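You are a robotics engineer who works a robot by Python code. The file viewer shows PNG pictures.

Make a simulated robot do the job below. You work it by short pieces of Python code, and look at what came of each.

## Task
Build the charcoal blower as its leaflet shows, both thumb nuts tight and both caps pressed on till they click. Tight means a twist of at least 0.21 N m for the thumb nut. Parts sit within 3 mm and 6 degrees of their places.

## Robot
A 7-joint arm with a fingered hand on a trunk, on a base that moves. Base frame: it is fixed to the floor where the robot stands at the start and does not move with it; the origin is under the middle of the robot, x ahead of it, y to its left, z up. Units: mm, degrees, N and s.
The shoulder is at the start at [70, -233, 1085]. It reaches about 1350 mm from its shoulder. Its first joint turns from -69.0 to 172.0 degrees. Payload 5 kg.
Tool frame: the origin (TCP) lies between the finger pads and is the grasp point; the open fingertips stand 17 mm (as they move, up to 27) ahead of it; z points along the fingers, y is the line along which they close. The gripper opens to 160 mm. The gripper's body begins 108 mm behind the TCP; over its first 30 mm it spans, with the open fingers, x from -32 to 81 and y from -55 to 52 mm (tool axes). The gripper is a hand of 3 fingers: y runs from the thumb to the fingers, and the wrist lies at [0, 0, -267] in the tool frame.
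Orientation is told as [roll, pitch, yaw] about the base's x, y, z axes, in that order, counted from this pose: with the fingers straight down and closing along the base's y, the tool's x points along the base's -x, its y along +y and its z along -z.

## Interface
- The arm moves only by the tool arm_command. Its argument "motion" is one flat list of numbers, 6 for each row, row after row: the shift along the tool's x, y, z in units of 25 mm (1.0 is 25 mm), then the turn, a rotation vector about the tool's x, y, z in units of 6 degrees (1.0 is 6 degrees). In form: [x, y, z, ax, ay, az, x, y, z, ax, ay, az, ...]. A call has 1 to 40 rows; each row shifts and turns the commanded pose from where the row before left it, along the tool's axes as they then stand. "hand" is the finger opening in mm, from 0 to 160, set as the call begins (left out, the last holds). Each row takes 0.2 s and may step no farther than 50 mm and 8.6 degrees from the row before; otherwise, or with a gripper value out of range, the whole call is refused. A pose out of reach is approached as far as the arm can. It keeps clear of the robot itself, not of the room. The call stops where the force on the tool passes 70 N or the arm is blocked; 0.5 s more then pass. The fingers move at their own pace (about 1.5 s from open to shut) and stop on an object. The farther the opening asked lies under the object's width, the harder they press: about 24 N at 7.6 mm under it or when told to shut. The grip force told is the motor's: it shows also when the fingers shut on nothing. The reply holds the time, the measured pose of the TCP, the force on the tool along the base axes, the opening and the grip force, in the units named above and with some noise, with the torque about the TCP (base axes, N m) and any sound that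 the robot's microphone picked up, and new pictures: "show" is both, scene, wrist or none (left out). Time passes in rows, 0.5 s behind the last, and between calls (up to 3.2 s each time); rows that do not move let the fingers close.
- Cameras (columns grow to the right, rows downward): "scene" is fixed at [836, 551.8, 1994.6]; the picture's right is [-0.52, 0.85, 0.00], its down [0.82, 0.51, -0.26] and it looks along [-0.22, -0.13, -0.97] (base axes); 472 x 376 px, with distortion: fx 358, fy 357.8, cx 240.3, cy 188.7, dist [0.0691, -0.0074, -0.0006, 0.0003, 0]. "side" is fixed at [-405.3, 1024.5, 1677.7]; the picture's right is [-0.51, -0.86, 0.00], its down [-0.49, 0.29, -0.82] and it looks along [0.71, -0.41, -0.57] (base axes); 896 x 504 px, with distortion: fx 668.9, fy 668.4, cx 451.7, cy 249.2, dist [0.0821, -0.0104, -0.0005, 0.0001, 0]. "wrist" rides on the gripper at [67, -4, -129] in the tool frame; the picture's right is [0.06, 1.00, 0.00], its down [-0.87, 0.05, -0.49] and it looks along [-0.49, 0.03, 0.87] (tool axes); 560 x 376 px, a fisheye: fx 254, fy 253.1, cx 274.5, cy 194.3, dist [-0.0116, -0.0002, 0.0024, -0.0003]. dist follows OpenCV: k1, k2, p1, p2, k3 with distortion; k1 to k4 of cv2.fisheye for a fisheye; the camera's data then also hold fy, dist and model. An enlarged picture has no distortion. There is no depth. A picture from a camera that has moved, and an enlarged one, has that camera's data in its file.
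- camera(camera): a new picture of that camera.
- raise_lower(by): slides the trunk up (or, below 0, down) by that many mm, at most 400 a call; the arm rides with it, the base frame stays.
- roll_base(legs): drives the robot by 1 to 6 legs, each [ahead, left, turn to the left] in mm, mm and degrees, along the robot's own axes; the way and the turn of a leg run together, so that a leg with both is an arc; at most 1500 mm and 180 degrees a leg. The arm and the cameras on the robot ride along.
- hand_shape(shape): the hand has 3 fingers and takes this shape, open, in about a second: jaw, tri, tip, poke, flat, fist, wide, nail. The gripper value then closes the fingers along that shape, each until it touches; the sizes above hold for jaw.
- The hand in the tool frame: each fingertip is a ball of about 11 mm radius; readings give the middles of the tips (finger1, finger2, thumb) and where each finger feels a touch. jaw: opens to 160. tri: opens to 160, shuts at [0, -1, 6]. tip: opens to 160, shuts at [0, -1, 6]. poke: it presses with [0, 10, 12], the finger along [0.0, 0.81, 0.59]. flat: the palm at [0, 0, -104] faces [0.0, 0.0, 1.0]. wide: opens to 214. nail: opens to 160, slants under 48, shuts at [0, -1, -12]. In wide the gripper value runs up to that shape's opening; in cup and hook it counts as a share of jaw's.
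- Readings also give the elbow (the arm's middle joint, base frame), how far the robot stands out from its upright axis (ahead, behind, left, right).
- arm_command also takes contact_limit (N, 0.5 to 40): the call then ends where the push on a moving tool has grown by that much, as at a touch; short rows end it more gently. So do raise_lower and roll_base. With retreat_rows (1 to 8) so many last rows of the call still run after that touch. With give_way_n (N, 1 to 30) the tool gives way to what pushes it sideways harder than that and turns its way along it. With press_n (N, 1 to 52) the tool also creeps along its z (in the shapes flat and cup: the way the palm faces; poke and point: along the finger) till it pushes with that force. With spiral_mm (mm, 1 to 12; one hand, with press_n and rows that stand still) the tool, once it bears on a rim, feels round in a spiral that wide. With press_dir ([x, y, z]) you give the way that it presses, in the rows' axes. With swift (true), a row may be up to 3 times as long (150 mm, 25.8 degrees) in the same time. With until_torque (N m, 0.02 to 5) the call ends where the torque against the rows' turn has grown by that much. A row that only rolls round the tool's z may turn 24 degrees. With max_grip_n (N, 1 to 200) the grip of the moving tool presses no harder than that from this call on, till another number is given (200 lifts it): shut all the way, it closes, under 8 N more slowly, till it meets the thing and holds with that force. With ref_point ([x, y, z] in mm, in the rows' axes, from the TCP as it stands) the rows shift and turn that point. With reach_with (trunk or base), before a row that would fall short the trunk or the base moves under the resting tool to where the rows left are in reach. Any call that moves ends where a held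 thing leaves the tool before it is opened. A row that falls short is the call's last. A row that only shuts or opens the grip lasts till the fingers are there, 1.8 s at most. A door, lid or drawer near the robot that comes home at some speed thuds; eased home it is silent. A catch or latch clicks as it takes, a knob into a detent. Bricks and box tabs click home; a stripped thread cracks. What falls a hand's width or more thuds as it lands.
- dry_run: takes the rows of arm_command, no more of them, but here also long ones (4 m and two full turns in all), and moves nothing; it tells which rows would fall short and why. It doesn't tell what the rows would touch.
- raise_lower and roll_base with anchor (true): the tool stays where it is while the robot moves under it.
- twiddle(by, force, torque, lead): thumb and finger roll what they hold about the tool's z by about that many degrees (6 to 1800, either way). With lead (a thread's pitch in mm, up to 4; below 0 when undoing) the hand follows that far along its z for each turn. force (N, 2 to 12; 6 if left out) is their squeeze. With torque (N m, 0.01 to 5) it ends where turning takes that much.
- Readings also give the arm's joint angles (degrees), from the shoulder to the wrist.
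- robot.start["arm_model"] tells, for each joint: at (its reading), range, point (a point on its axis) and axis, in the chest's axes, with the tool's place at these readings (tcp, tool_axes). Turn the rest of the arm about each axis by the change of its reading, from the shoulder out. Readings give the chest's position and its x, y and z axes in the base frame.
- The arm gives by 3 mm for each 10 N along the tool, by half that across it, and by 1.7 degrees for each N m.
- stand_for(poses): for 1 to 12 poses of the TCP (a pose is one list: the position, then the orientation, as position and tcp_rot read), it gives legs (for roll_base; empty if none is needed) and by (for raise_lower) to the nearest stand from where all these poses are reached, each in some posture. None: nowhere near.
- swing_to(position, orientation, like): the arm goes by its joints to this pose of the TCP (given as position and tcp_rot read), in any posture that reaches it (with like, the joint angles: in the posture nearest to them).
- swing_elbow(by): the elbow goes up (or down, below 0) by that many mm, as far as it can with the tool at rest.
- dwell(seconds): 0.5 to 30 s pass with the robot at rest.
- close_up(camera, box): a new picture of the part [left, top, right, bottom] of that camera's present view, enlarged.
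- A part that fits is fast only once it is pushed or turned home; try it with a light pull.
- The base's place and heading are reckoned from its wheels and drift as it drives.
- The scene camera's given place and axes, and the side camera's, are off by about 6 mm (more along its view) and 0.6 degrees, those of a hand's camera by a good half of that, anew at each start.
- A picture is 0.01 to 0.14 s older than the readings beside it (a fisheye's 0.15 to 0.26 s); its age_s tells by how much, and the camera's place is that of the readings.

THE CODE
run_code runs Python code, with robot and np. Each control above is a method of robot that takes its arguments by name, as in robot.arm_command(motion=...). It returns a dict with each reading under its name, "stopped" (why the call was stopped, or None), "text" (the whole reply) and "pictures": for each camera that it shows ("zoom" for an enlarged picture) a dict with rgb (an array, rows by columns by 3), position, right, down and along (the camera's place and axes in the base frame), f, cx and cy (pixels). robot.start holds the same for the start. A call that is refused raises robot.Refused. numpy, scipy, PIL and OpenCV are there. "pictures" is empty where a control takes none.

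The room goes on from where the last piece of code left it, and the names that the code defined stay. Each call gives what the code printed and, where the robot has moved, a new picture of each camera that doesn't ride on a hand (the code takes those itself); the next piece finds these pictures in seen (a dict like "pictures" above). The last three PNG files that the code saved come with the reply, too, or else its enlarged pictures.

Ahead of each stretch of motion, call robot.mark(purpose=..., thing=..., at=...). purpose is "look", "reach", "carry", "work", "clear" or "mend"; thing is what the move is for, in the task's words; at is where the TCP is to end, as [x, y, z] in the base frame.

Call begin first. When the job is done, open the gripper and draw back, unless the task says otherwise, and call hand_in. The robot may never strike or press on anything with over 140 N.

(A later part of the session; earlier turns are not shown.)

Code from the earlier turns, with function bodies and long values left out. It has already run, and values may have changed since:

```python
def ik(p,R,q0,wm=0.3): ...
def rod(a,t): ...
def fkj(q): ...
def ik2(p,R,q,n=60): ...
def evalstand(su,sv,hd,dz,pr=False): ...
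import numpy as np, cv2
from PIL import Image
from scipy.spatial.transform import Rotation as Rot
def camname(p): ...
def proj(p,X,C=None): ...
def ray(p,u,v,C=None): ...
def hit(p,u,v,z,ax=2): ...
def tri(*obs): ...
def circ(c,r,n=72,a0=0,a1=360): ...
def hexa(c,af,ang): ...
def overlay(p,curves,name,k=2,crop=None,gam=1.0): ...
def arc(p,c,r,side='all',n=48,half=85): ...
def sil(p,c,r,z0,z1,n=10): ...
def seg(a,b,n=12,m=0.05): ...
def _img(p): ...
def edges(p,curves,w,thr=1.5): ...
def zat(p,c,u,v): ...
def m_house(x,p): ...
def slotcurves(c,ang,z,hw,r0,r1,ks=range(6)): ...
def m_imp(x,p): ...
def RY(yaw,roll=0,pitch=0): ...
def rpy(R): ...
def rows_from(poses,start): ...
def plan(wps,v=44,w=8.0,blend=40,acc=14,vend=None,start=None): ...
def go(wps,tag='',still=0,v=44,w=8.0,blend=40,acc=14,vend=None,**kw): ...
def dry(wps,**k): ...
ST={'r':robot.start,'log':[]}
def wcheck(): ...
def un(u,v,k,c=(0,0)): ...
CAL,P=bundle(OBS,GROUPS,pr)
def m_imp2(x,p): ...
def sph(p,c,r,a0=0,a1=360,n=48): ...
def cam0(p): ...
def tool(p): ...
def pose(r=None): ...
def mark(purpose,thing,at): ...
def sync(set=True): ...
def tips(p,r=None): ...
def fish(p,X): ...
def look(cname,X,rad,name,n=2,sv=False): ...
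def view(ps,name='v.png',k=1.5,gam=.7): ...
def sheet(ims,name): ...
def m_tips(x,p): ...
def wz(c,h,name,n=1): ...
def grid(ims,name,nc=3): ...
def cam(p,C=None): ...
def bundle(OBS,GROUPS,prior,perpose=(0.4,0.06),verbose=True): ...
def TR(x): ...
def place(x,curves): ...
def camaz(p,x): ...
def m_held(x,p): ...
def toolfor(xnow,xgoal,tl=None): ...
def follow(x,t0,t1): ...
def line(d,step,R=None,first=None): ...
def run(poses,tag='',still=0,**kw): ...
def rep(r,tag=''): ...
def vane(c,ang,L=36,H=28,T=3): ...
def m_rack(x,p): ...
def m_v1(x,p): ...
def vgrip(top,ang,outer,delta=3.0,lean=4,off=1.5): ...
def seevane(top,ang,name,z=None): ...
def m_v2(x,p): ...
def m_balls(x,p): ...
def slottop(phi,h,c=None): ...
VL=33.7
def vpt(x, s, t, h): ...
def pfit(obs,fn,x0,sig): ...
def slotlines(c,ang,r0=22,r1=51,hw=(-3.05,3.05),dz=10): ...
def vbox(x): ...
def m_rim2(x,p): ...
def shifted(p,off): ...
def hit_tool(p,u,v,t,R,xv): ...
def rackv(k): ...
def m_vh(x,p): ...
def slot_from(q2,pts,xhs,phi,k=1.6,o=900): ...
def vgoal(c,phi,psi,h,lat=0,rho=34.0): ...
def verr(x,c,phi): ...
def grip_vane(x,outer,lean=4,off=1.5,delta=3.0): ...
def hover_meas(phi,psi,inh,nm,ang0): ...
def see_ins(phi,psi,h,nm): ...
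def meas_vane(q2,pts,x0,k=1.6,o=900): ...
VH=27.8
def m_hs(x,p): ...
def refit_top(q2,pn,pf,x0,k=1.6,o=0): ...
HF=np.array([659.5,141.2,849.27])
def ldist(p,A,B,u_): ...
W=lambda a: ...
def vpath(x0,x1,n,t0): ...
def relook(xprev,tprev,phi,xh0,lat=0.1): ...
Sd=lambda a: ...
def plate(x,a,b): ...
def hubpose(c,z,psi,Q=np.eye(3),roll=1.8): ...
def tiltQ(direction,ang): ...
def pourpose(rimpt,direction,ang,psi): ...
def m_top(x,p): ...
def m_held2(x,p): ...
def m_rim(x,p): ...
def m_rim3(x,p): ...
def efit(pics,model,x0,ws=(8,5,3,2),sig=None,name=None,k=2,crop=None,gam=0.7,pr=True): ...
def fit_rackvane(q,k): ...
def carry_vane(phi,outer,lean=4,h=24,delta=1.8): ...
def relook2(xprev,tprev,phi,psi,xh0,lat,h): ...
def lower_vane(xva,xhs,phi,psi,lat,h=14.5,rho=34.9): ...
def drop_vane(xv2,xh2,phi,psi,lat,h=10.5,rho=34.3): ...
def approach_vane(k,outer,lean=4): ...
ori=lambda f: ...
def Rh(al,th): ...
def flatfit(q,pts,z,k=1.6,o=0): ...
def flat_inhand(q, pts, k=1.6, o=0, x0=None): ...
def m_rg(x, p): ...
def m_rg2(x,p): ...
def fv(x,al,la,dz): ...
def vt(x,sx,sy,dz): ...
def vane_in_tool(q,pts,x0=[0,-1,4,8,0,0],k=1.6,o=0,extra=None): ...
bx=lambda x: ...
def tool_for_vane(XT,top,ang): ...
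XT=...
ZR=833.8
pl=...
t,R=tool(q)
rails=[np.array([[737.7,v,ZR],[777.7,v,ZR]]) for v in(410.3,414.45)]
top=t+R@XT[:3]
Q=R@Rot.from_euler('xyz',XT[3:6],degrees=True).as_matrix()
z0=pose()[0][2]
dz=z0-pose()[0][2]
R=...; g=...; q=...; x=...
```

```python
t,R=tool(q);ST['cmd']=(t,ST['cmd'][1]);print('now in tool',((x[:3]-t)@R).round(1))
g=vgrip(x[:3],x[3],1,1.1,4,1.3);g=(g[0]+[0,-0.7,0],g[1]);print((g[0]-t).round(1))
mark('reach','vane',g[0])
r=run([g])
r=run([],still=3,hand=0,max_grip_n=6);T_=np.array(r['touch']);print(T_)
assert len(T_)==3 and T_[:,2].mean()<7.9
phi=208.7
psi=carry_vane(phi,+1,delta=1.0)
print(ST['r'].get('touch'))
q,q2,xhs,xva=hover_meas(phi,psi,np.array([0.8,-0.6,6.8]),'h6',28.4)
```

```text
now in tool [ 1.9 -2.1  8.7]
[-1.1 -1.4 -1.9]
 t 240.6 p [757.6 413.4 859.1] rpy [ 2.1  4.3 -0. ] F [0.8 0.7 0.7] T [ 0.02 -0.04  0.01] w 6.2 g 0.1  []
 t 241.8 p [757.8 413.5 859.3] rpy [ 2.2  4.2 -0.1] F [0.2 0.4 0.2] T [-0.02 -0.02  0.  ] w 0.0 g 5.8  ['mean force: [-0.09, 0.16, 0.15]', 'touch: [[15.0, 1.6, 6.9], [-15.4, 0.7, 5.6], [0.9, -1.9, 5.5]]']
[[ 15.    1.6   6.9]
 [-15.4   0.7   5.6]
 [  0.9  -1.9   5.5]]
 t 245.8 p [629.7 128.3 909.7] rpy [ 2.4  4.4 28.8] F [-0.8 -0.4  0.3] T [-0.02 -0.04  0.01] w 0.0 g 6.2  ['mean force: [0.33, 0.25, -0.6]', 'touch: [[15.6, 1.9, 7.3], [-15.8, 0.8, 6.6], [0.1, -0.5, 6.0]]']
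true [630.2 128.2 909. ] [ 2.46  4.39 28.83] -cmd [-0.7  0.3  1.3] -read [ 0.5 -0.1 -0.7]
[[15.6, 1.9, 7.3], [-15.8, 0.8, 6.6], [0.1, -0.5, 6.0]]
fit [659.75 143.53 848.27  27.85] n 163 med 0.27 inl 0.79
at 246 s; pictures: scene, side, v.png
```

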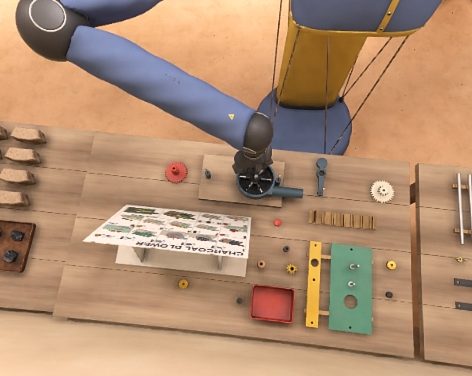

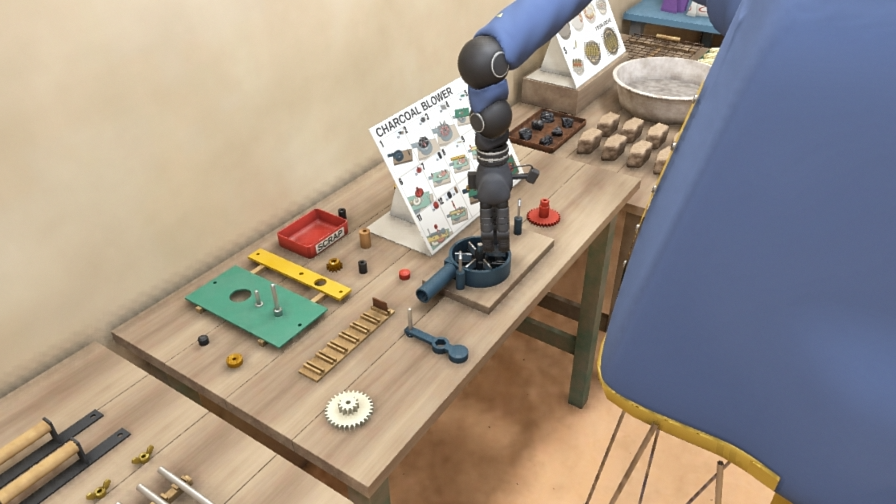

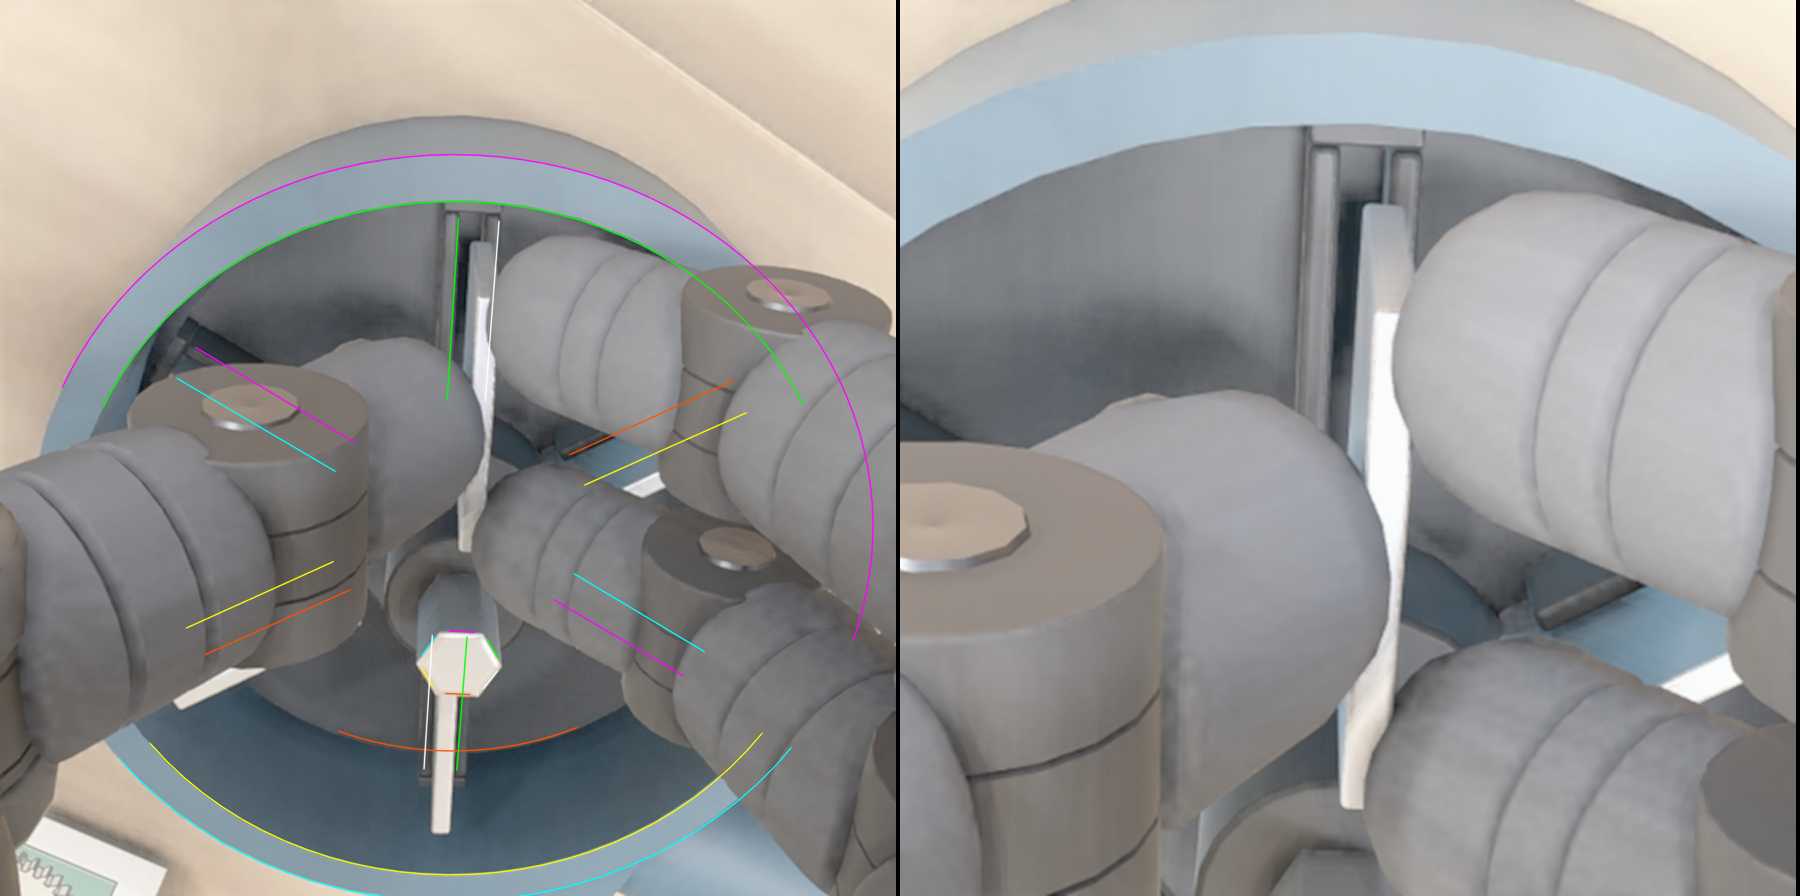

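```python
xva=meas_vane(q2,[(1374,313),(1364,206),(1404,207),(1341,806)],xva)
slot_from(q2,[(1326,153),(1408,155),(1314,410)],xhs,phi)
verr(xva,xhs,phi)
sl=slotlines(xhs,phi,dz=11)
sheet([overlay(q2,[],None,1.6,None,.55),overlay(q2,vbox(xva)+sl,None,1.6,None,.55)],'v.png')
```

```text
vane [629.59 127.98 902.33  28.13  -0.33   0.04] [-0.  -0.2 -0.1 -0.2  0.1  0.4  0.   0.   0.2  0.1  0.  -0.1 -0.1  0.3]
 in tool [ 0.1 -0.2  6.7]
[(51.24, 3.2), (51.44, -3.1), (30.66, 3.22)]
 bottom end: radial 50.86 lateral -0.89 h 26.32
 bottom end: radial 17.17 lateral -0.55 h 26.20
at 246 s; pictures: v.png
```

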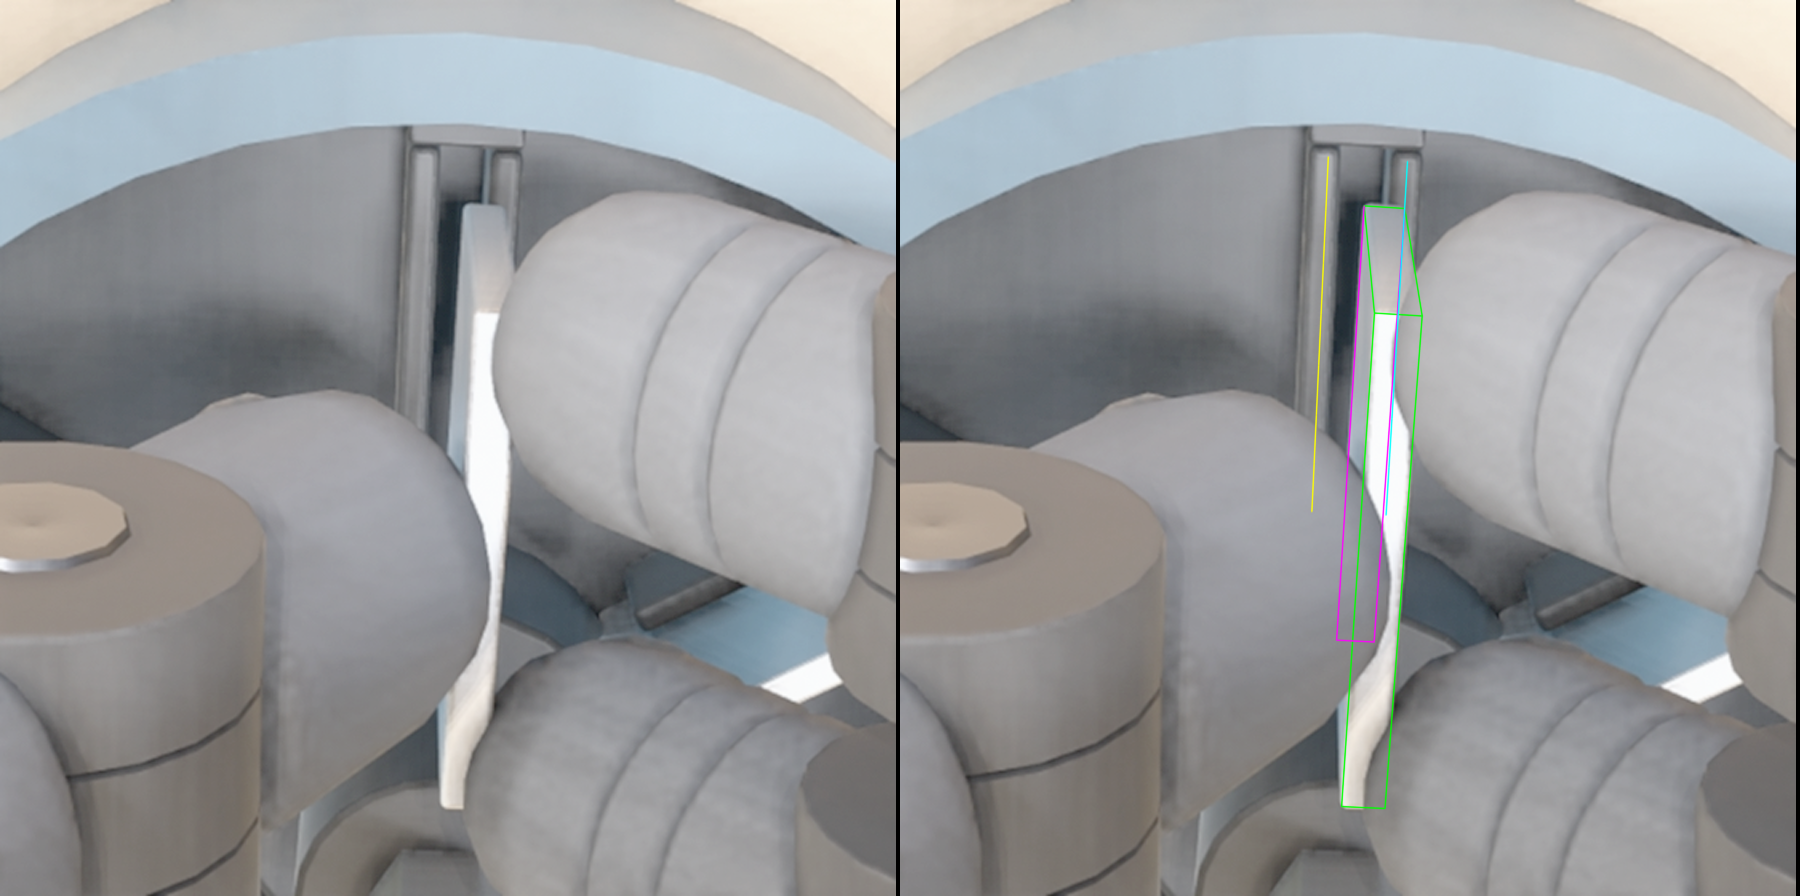

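```python
phi=208.7;lat=0.05
q,q2,xh2,xv2=lower_vane(xva,xhs,phi,phi-180,lat,rho=34.7)
```

```text
t 247.7 p [629.2 128.3 899.2] rpy [ 2.3  4.  29.2] F [-0.5  0.  -0.2] T [0.01 0.   0.02] w 0.0 g 5.8  ['touch: [[14.1, 1.6, 6.0], [-14.7, 1.0, 5.4], [0.0, -0.2, 6.1]]']
true [630.8 125.3 898.4] [ 2.27  3.99 29.22] -cmd [ 0.8 -1.7  1.1] -read [ 1.5 -3.  -0.8]
fit [660.7  141.65 849.03  27.85] n 160 med 0.47 inl 0.76
 bottom end: radial 51.47 lateral 0.07 h 14.81
 bottom end: radial 17.77 lateral 0.17 h 14.93
at 248 s; pictures: scene, side, v.png
```

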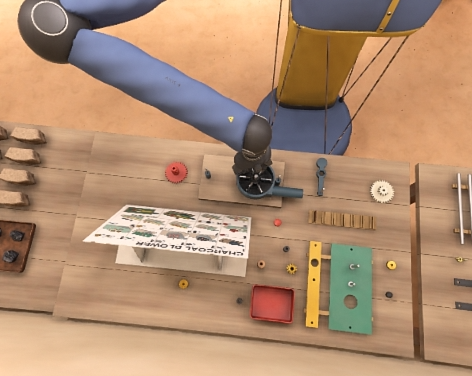

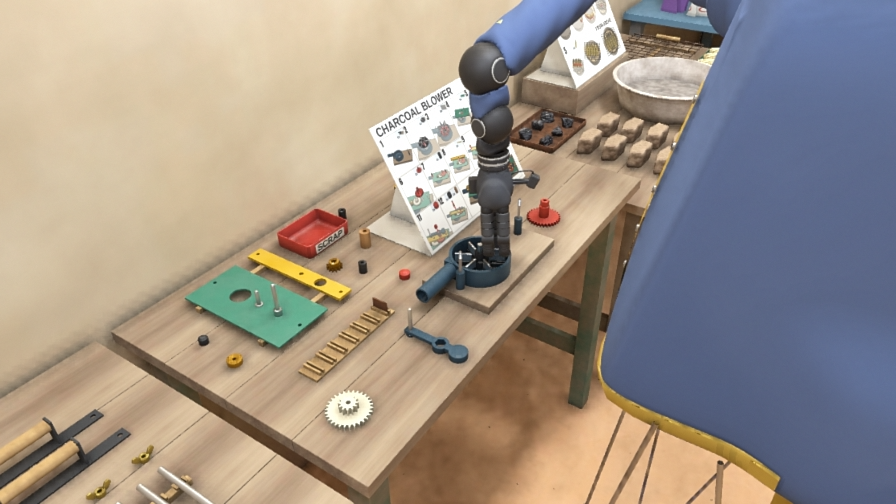

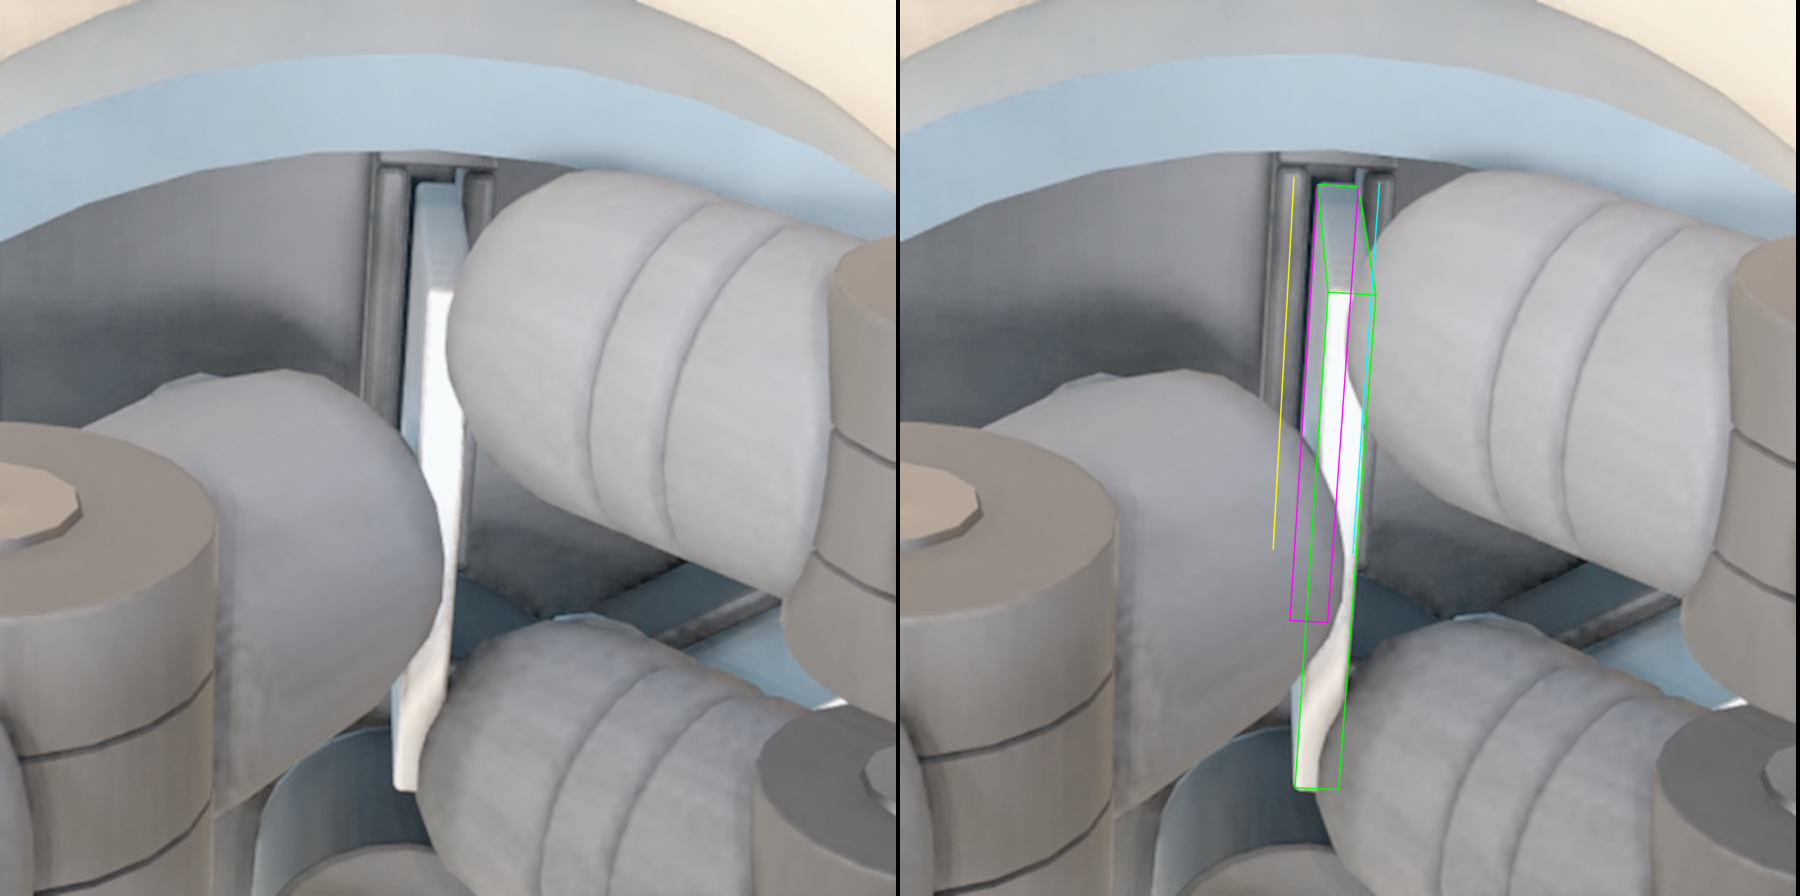

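```python
xh3,xv3=drop_vane(xv2,xh2,phi,phi-180,0.1,h=10.6,rho=34.2)
```

```text
t 249.1 p [631.5 126.9 894.2] rpy [ 3.1  4.2 29.4] F [ 0.3  0.2 -1. ] T [ 0.02 -0.04  0.01] w 0.0 g 5.8  ['touch: [[15.3, 2.8, 6.7], [-14.9, 0.8, 4.6], [-0.3, -1.2, 5.9]]']
true [631.2 126.7 894. ] [ 3.06  4.39 29.37] -cmd [-0.2  1.4 -0.1] -read [-0.4 -0.2 -0.2]
fit [660.12 143.35 849.13  27.84] n 152 med 0.52 inl 0.69
 bottom end: radial 50.99 lateral 0.36 h 10.48
 bottom end: radial 17.29 lateral 0.41 h 10.36
 t 250.1 p [631.6 126.9 894.4] rpy [ 3.1  4.2 29.4] F [-0.2 -0.7  0.2] T [ 0.01 -0.    0.02] w 4.9 g 0.1  ['mean force: [0.15, 0.17, -0.24]']
at 250 s; pictures: scene, side, v.png, o1.png
```

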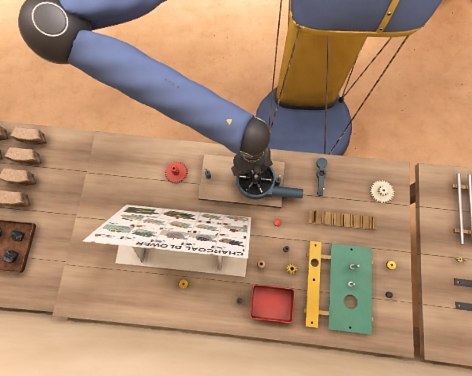

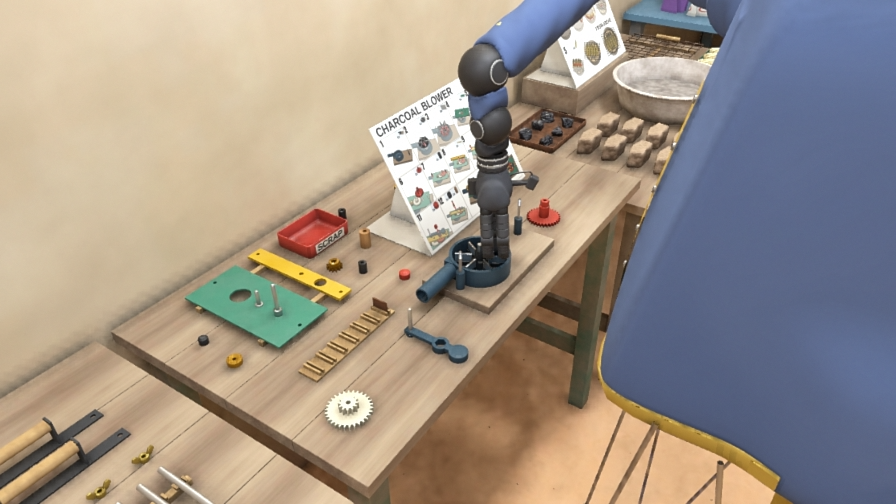

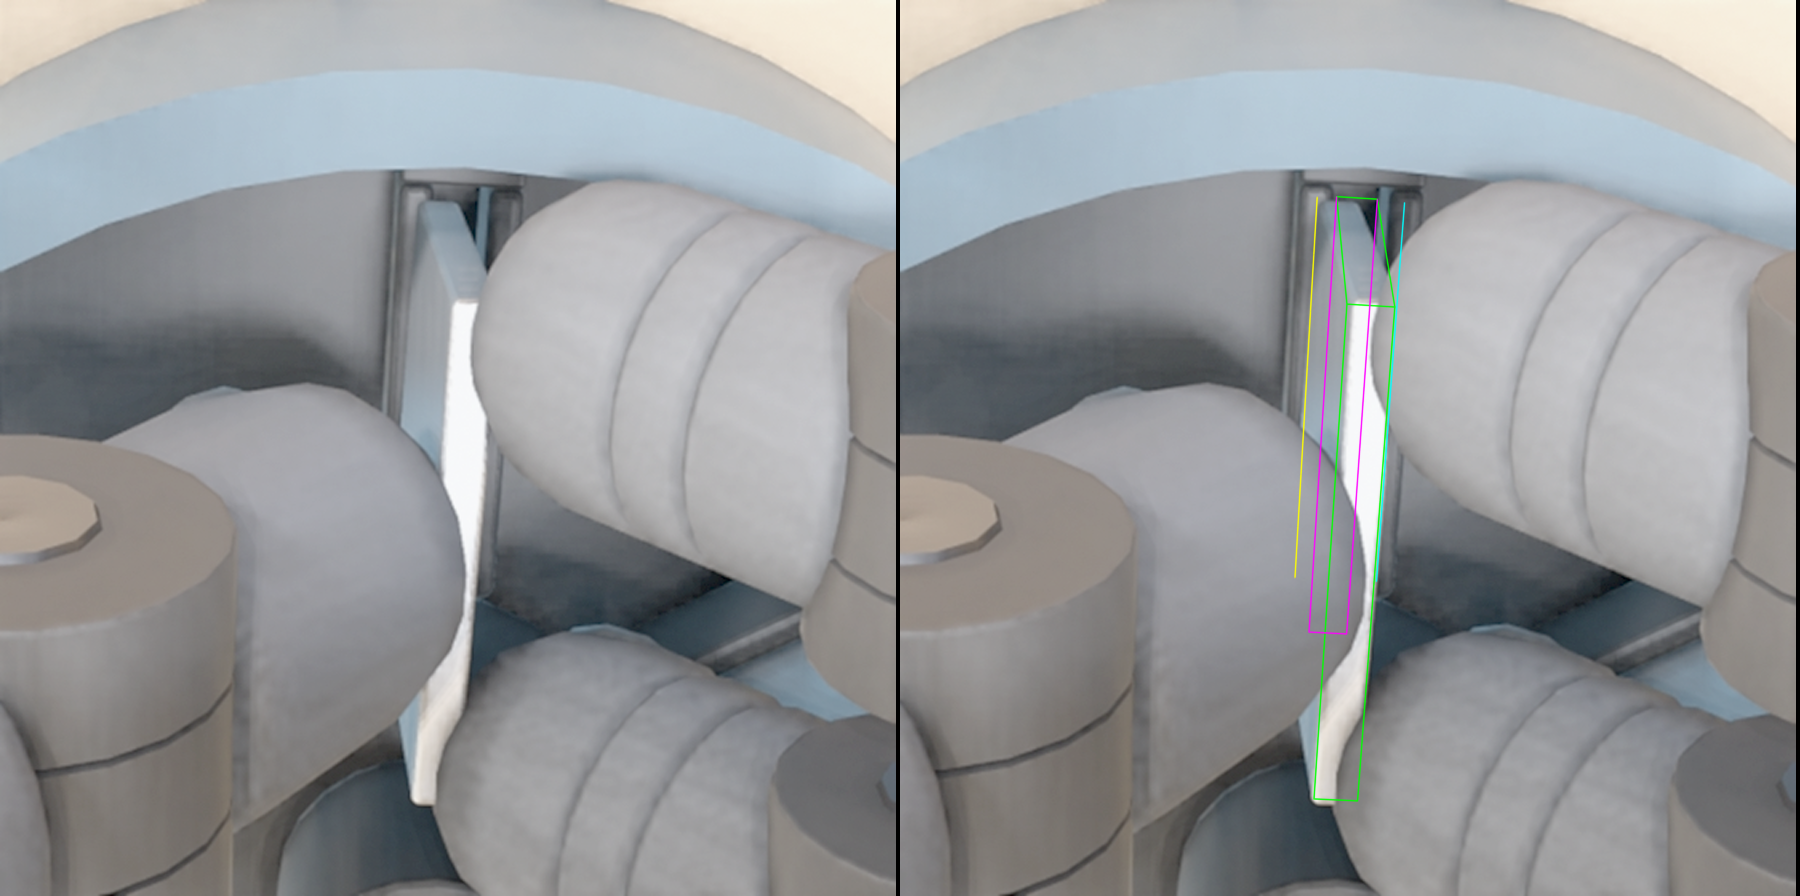

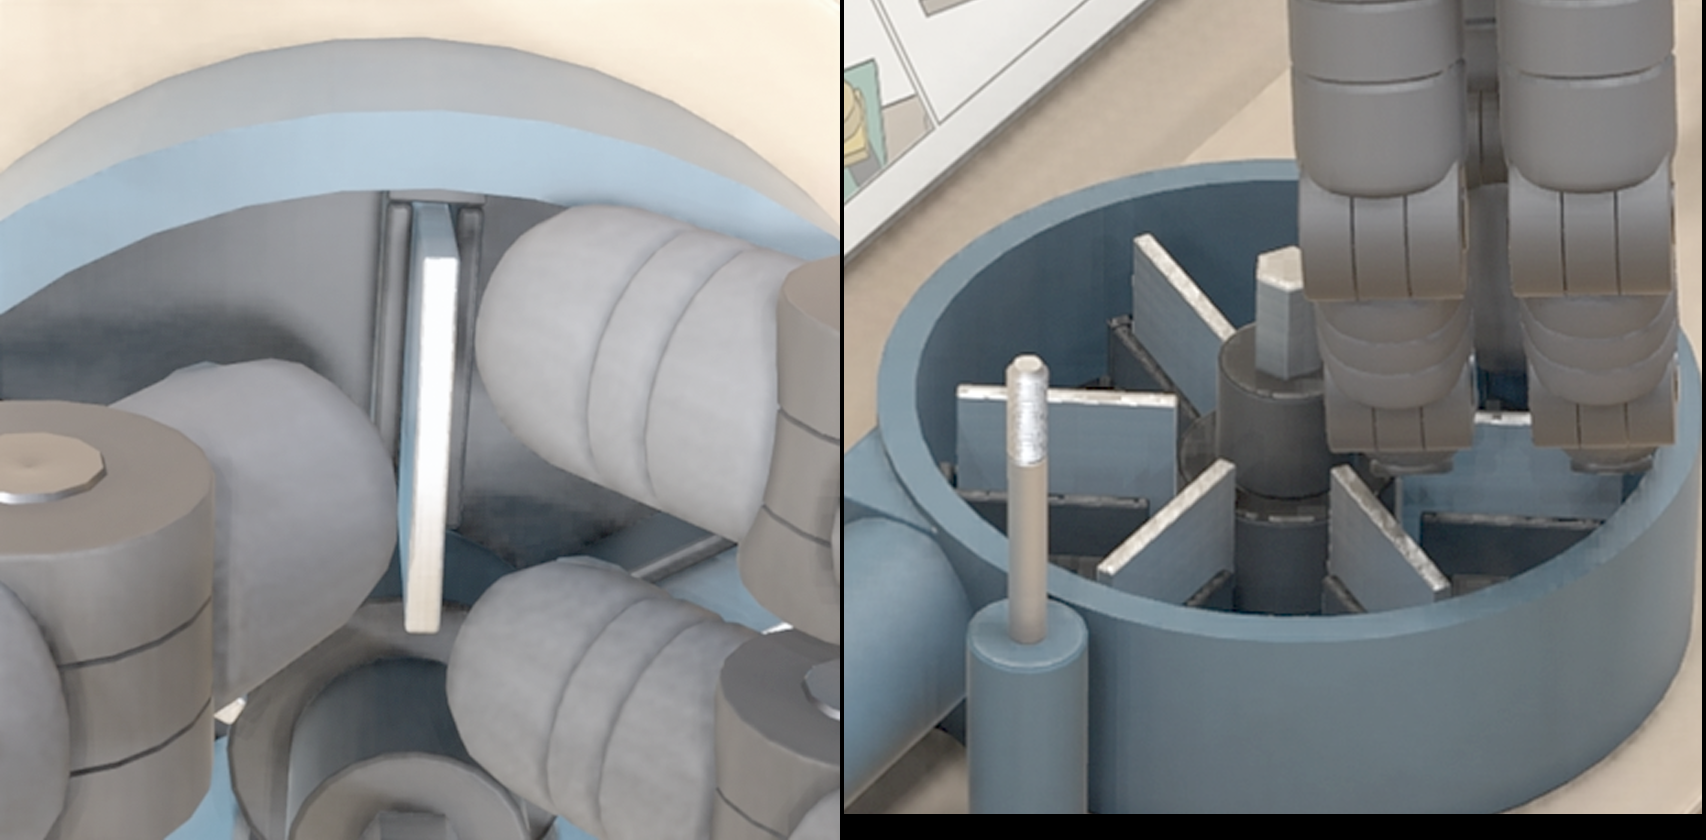

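```python
a=look('side',[968,468,845],120,'s_deck2');b=look('scene',[968,430,835],150,'c_deck2')
sheet([overlay(a,[],None,1.9,None,.8)],'o1.png');sheet([overlay(b,[],None,3,None,.8)],'o2.png')
print(P)
```

```text
{'studA_top': array([659.40086688, 214.56422645, 929.64394208]), 'pin_top': array([659.71687686, 141.17083037, 867.141181  ]), 'studB_top': array([659.90091116, -17.95292821, 929.51320762]), 'red_top': array([ 650.2767209 , -134.05045787,  870.75015884]), 'imp_top': array([ 629.25212512, -305.01865425,  878.32007823]), 'crankpin': array([674.01262378, 362.15626022, 883.82002856]), 'crank_hex': array([606.21514062, 362.21180032, 834.74894425]), 'crank_wt': array([566.91312521, 361.86971961, 834.63213765]), 'white_top': array([647.00176356, 566.07634462, 843.84632676]), 'nut1': array([886.14701439, 593.50084025, 836.25596477]), 'blackcap': array([977.01498059, 585.89727379, 835.5211522 ]), 'deck_h1': array([1085.20458546,  468.48300836,  837.16058   ]), 'deck_h2': array([852.09902123, 468.17731885, 837.19490893]), 'deck_p1': array([958.83559038, 468.08395616, 870.73916281]), 'deck_p2': array([906.72964877, 467.84698433, 909.13404249]), 'deck_c1': array([1096.67416275,  531.86287137,  837.05445203]), 'deck_c2': array([1096.8491199 ,  405.18008623,  836.98625433]), 'deck_c3': array([839.98627196, 405.16580908, 836.87108121]), 'br_mid': array([958.70281984, 354.04458696, 839.88298069]), 'br_big': array([906.18014992, 354.12319643, 839.92010354]), 'pinion': array([932.97032001, 284.06652268, 839.3960505 ]), 'spacer1': array([873.79229147, 261.37471678, 845.87177373]), 'spacer2': array([1047.44961818,  128.69456373,  845.85313095]), 'grip': array([930.16090109, 184.93687901, 860.94416722]), 'redcap': array([789.40892242, 227.74870488, 834.80160237]), 'board_c': array([739.12023445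, -42.40961878, 839.51898573]), 'board_d': array([580.77925246, -41.90562906, 839.46930226]), 'sl0': array([ 674.98128898, -277.82099672,  835.13615935]), 'sl1': array([ 627.84549575, -252.09832974,  834.60688664]), 'sl2': array([ 582.68182334, -278.987061  ,  835.08322166]), 'sl3': array([ 583.21408064, -331.81848705,  834.70013663]), 'sl4': array([ 629.60973698, -358.70724156,  835.05531311]), 'sl5': array([ 675.86749453, -331.51634991,  834.88828129]), 'board_e': array([580.69518967, 235.6690721 , 839.52133955])}
at 250 s; pictures: o1.png, o2.png
```

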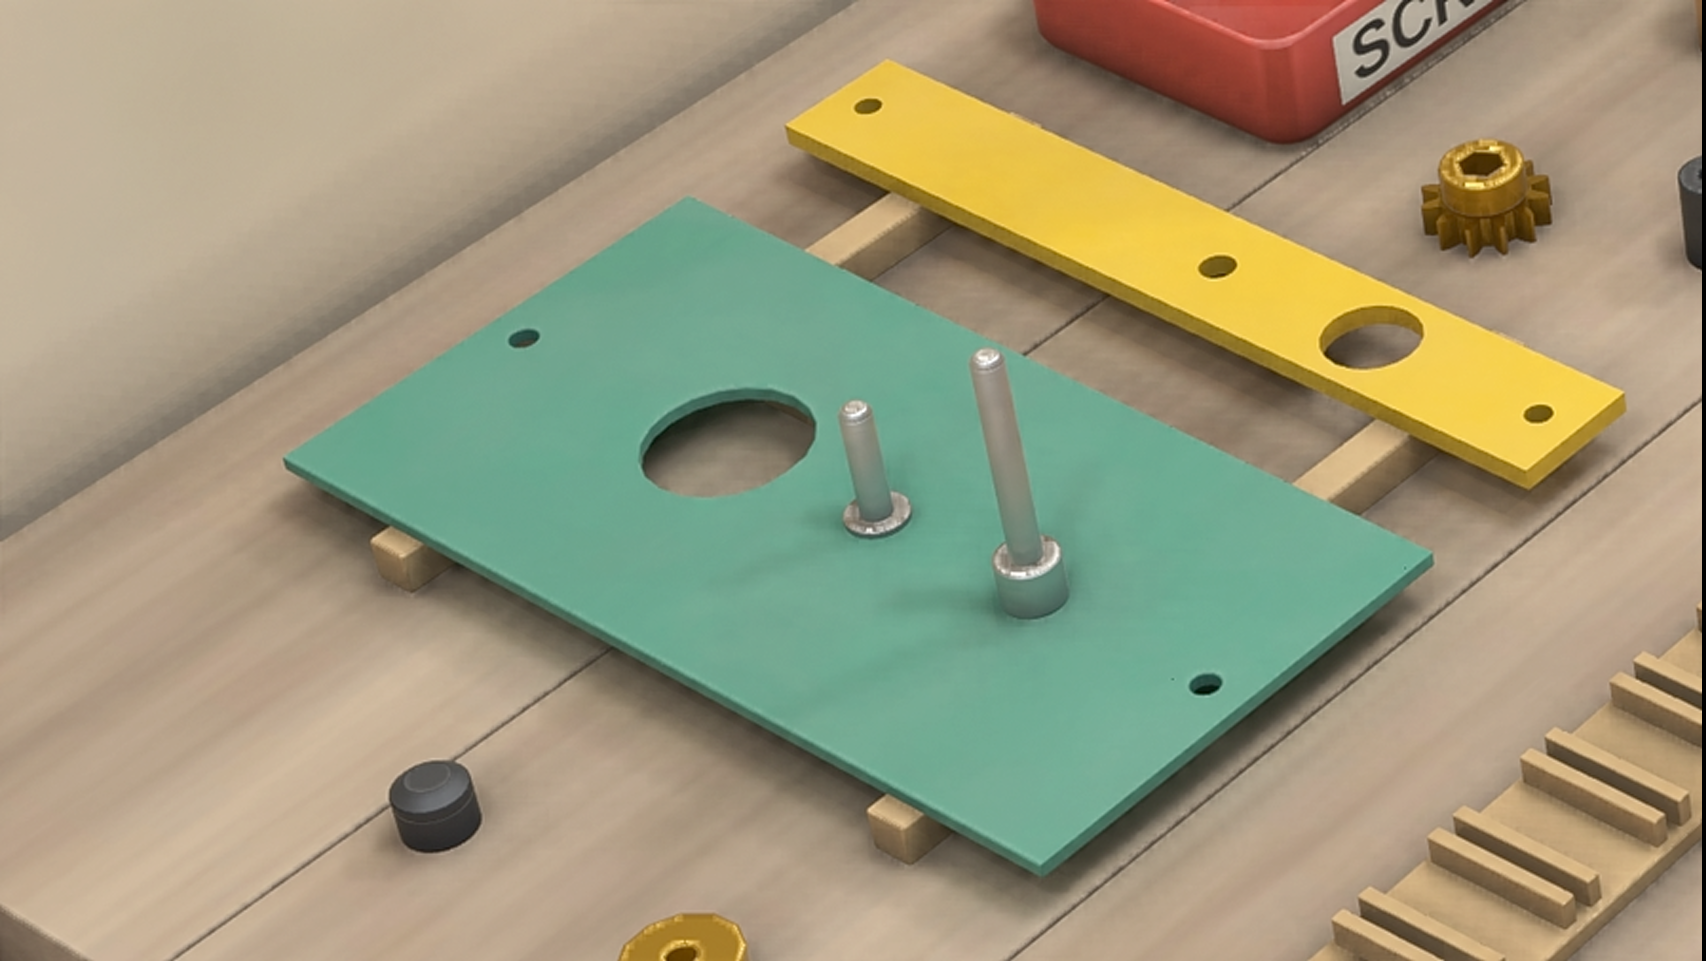

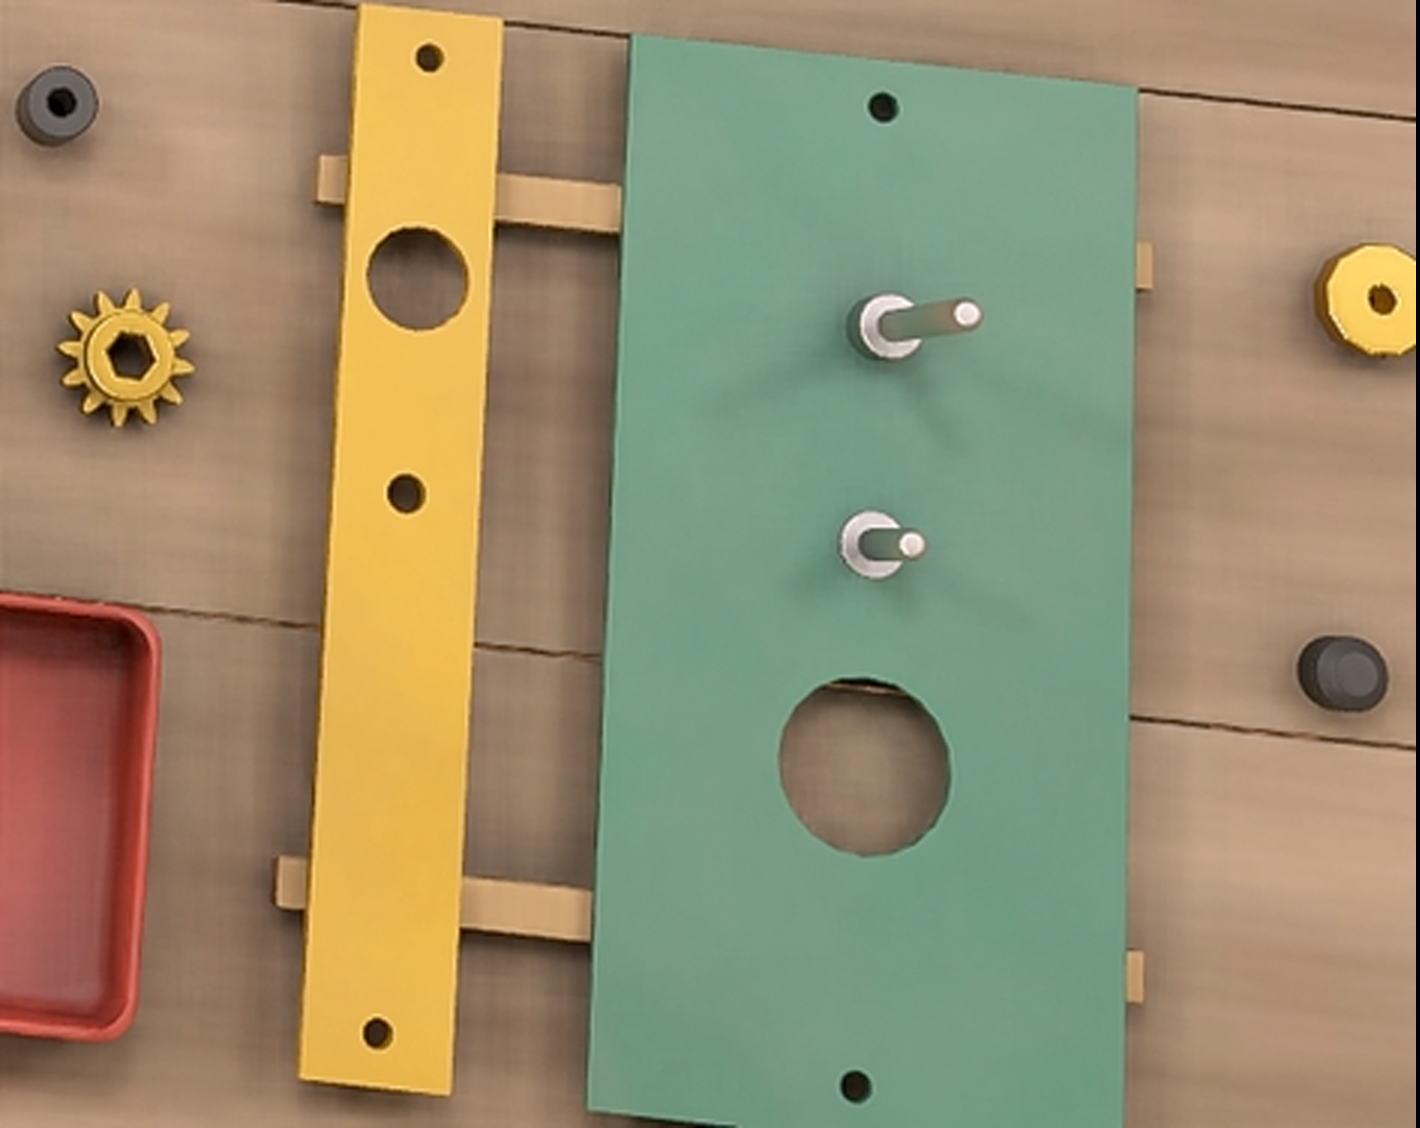

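View leaf.png

```text
The path leaf.png is not an absolute path, it should start with `/`. Maybe you meant /leaf.png?
```

```python
import os
print(os.getcwd())
im=Image.open('leaf.png');print(im.size);im.save('o1.png')
```

```text
/workdir/runs/start0
(1800, 1400)
at 250 s; pictures: o1.png
```

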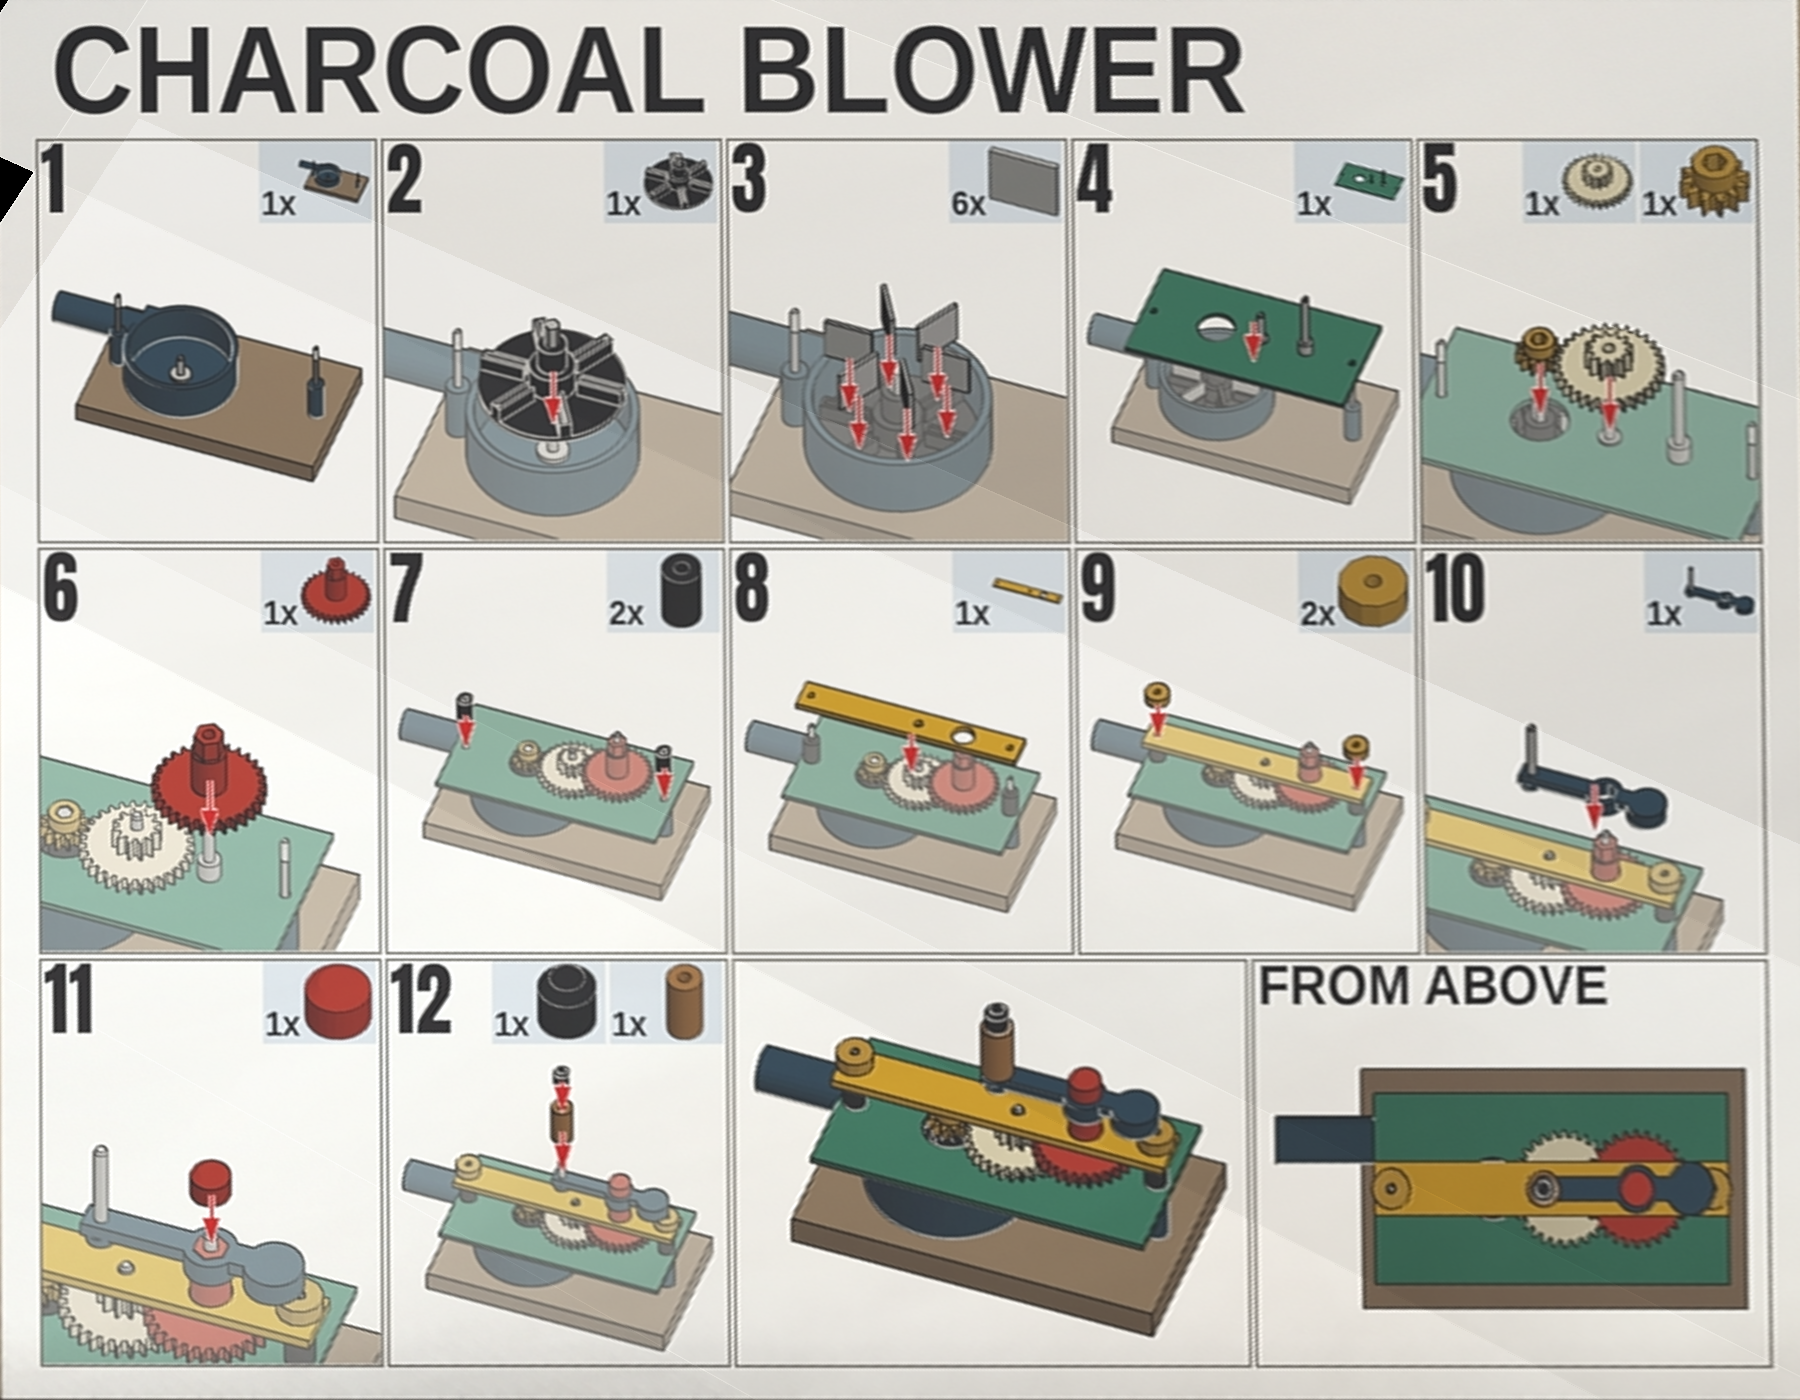

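```python
p,R=ST['cmd']
mark('clear','vane',[650,160,962])
r=go([(p+[0,0,45],R),(np.array([650,160,962.]),RY(24))],blend=20)
DK=np.array([966.0,471.5,835.3]);hov=DK+[0,0,6+32]
mark('reach','green deck',hov)
wp=[(np.array([800,400,965.]),RY(10)),(hov+[0,0,70],RY(0,0.4)),(hov,RY(0,0.4))]
r=go(wp,blend=[70,40],hand=140,still=2);sync();print(r['fingertips'])
q=look('wrist',[968,471,837],130,'wk')
a=look('side',np.r_[HF[:2],875],50,'s_v6');b=look('scene',np.r_[HF[:2],875],50,'c_v6')
vs=lambda: sum([vbox(np.array(vgoal(HF,28.5+60*k,28.5+60*k-180,0,0,34.2)))[:1] for k in range(6)],[])
sheet([overlay(a,vs(),None,2,(220,30,680,470),.55),overlay(b,vs(),None,2.4,(50,0,430,376),.55)],'o2.png')
sheet([overlay(q,[],None,2,None,.8)],'o1.png')
```

```text
t 251.6 p [650.3 161.6 960.8] rpy [ 0.2  0.3 24.2] F [ 0.   1.2 -0.5] T [ 0.01 -0.    0.01] w 5.8 g 0.1  []
 t 255.4 p [966.4 474.3 872.9] rpy [0.7 0.2 0.1] F [0.4 0.1 0.3] T [0.01 0.   0.  ] w 139.4 g 0.1  ['mean force: [-0.06, -0.15, 0.07]']
true [965.6 472.9 872.9] [ 0.71  0.31 -0.08] -cmd [-0.4  1.4 -0.4] -read [-0.9 -1.3 -0. ]
[[14.7, 79.3, 7.3], [-15.0, 80.3, 6.0], [0.9, -81.7, 4.6]]
at 255 s; pictures: scene, side, o2.png, o1.png
```

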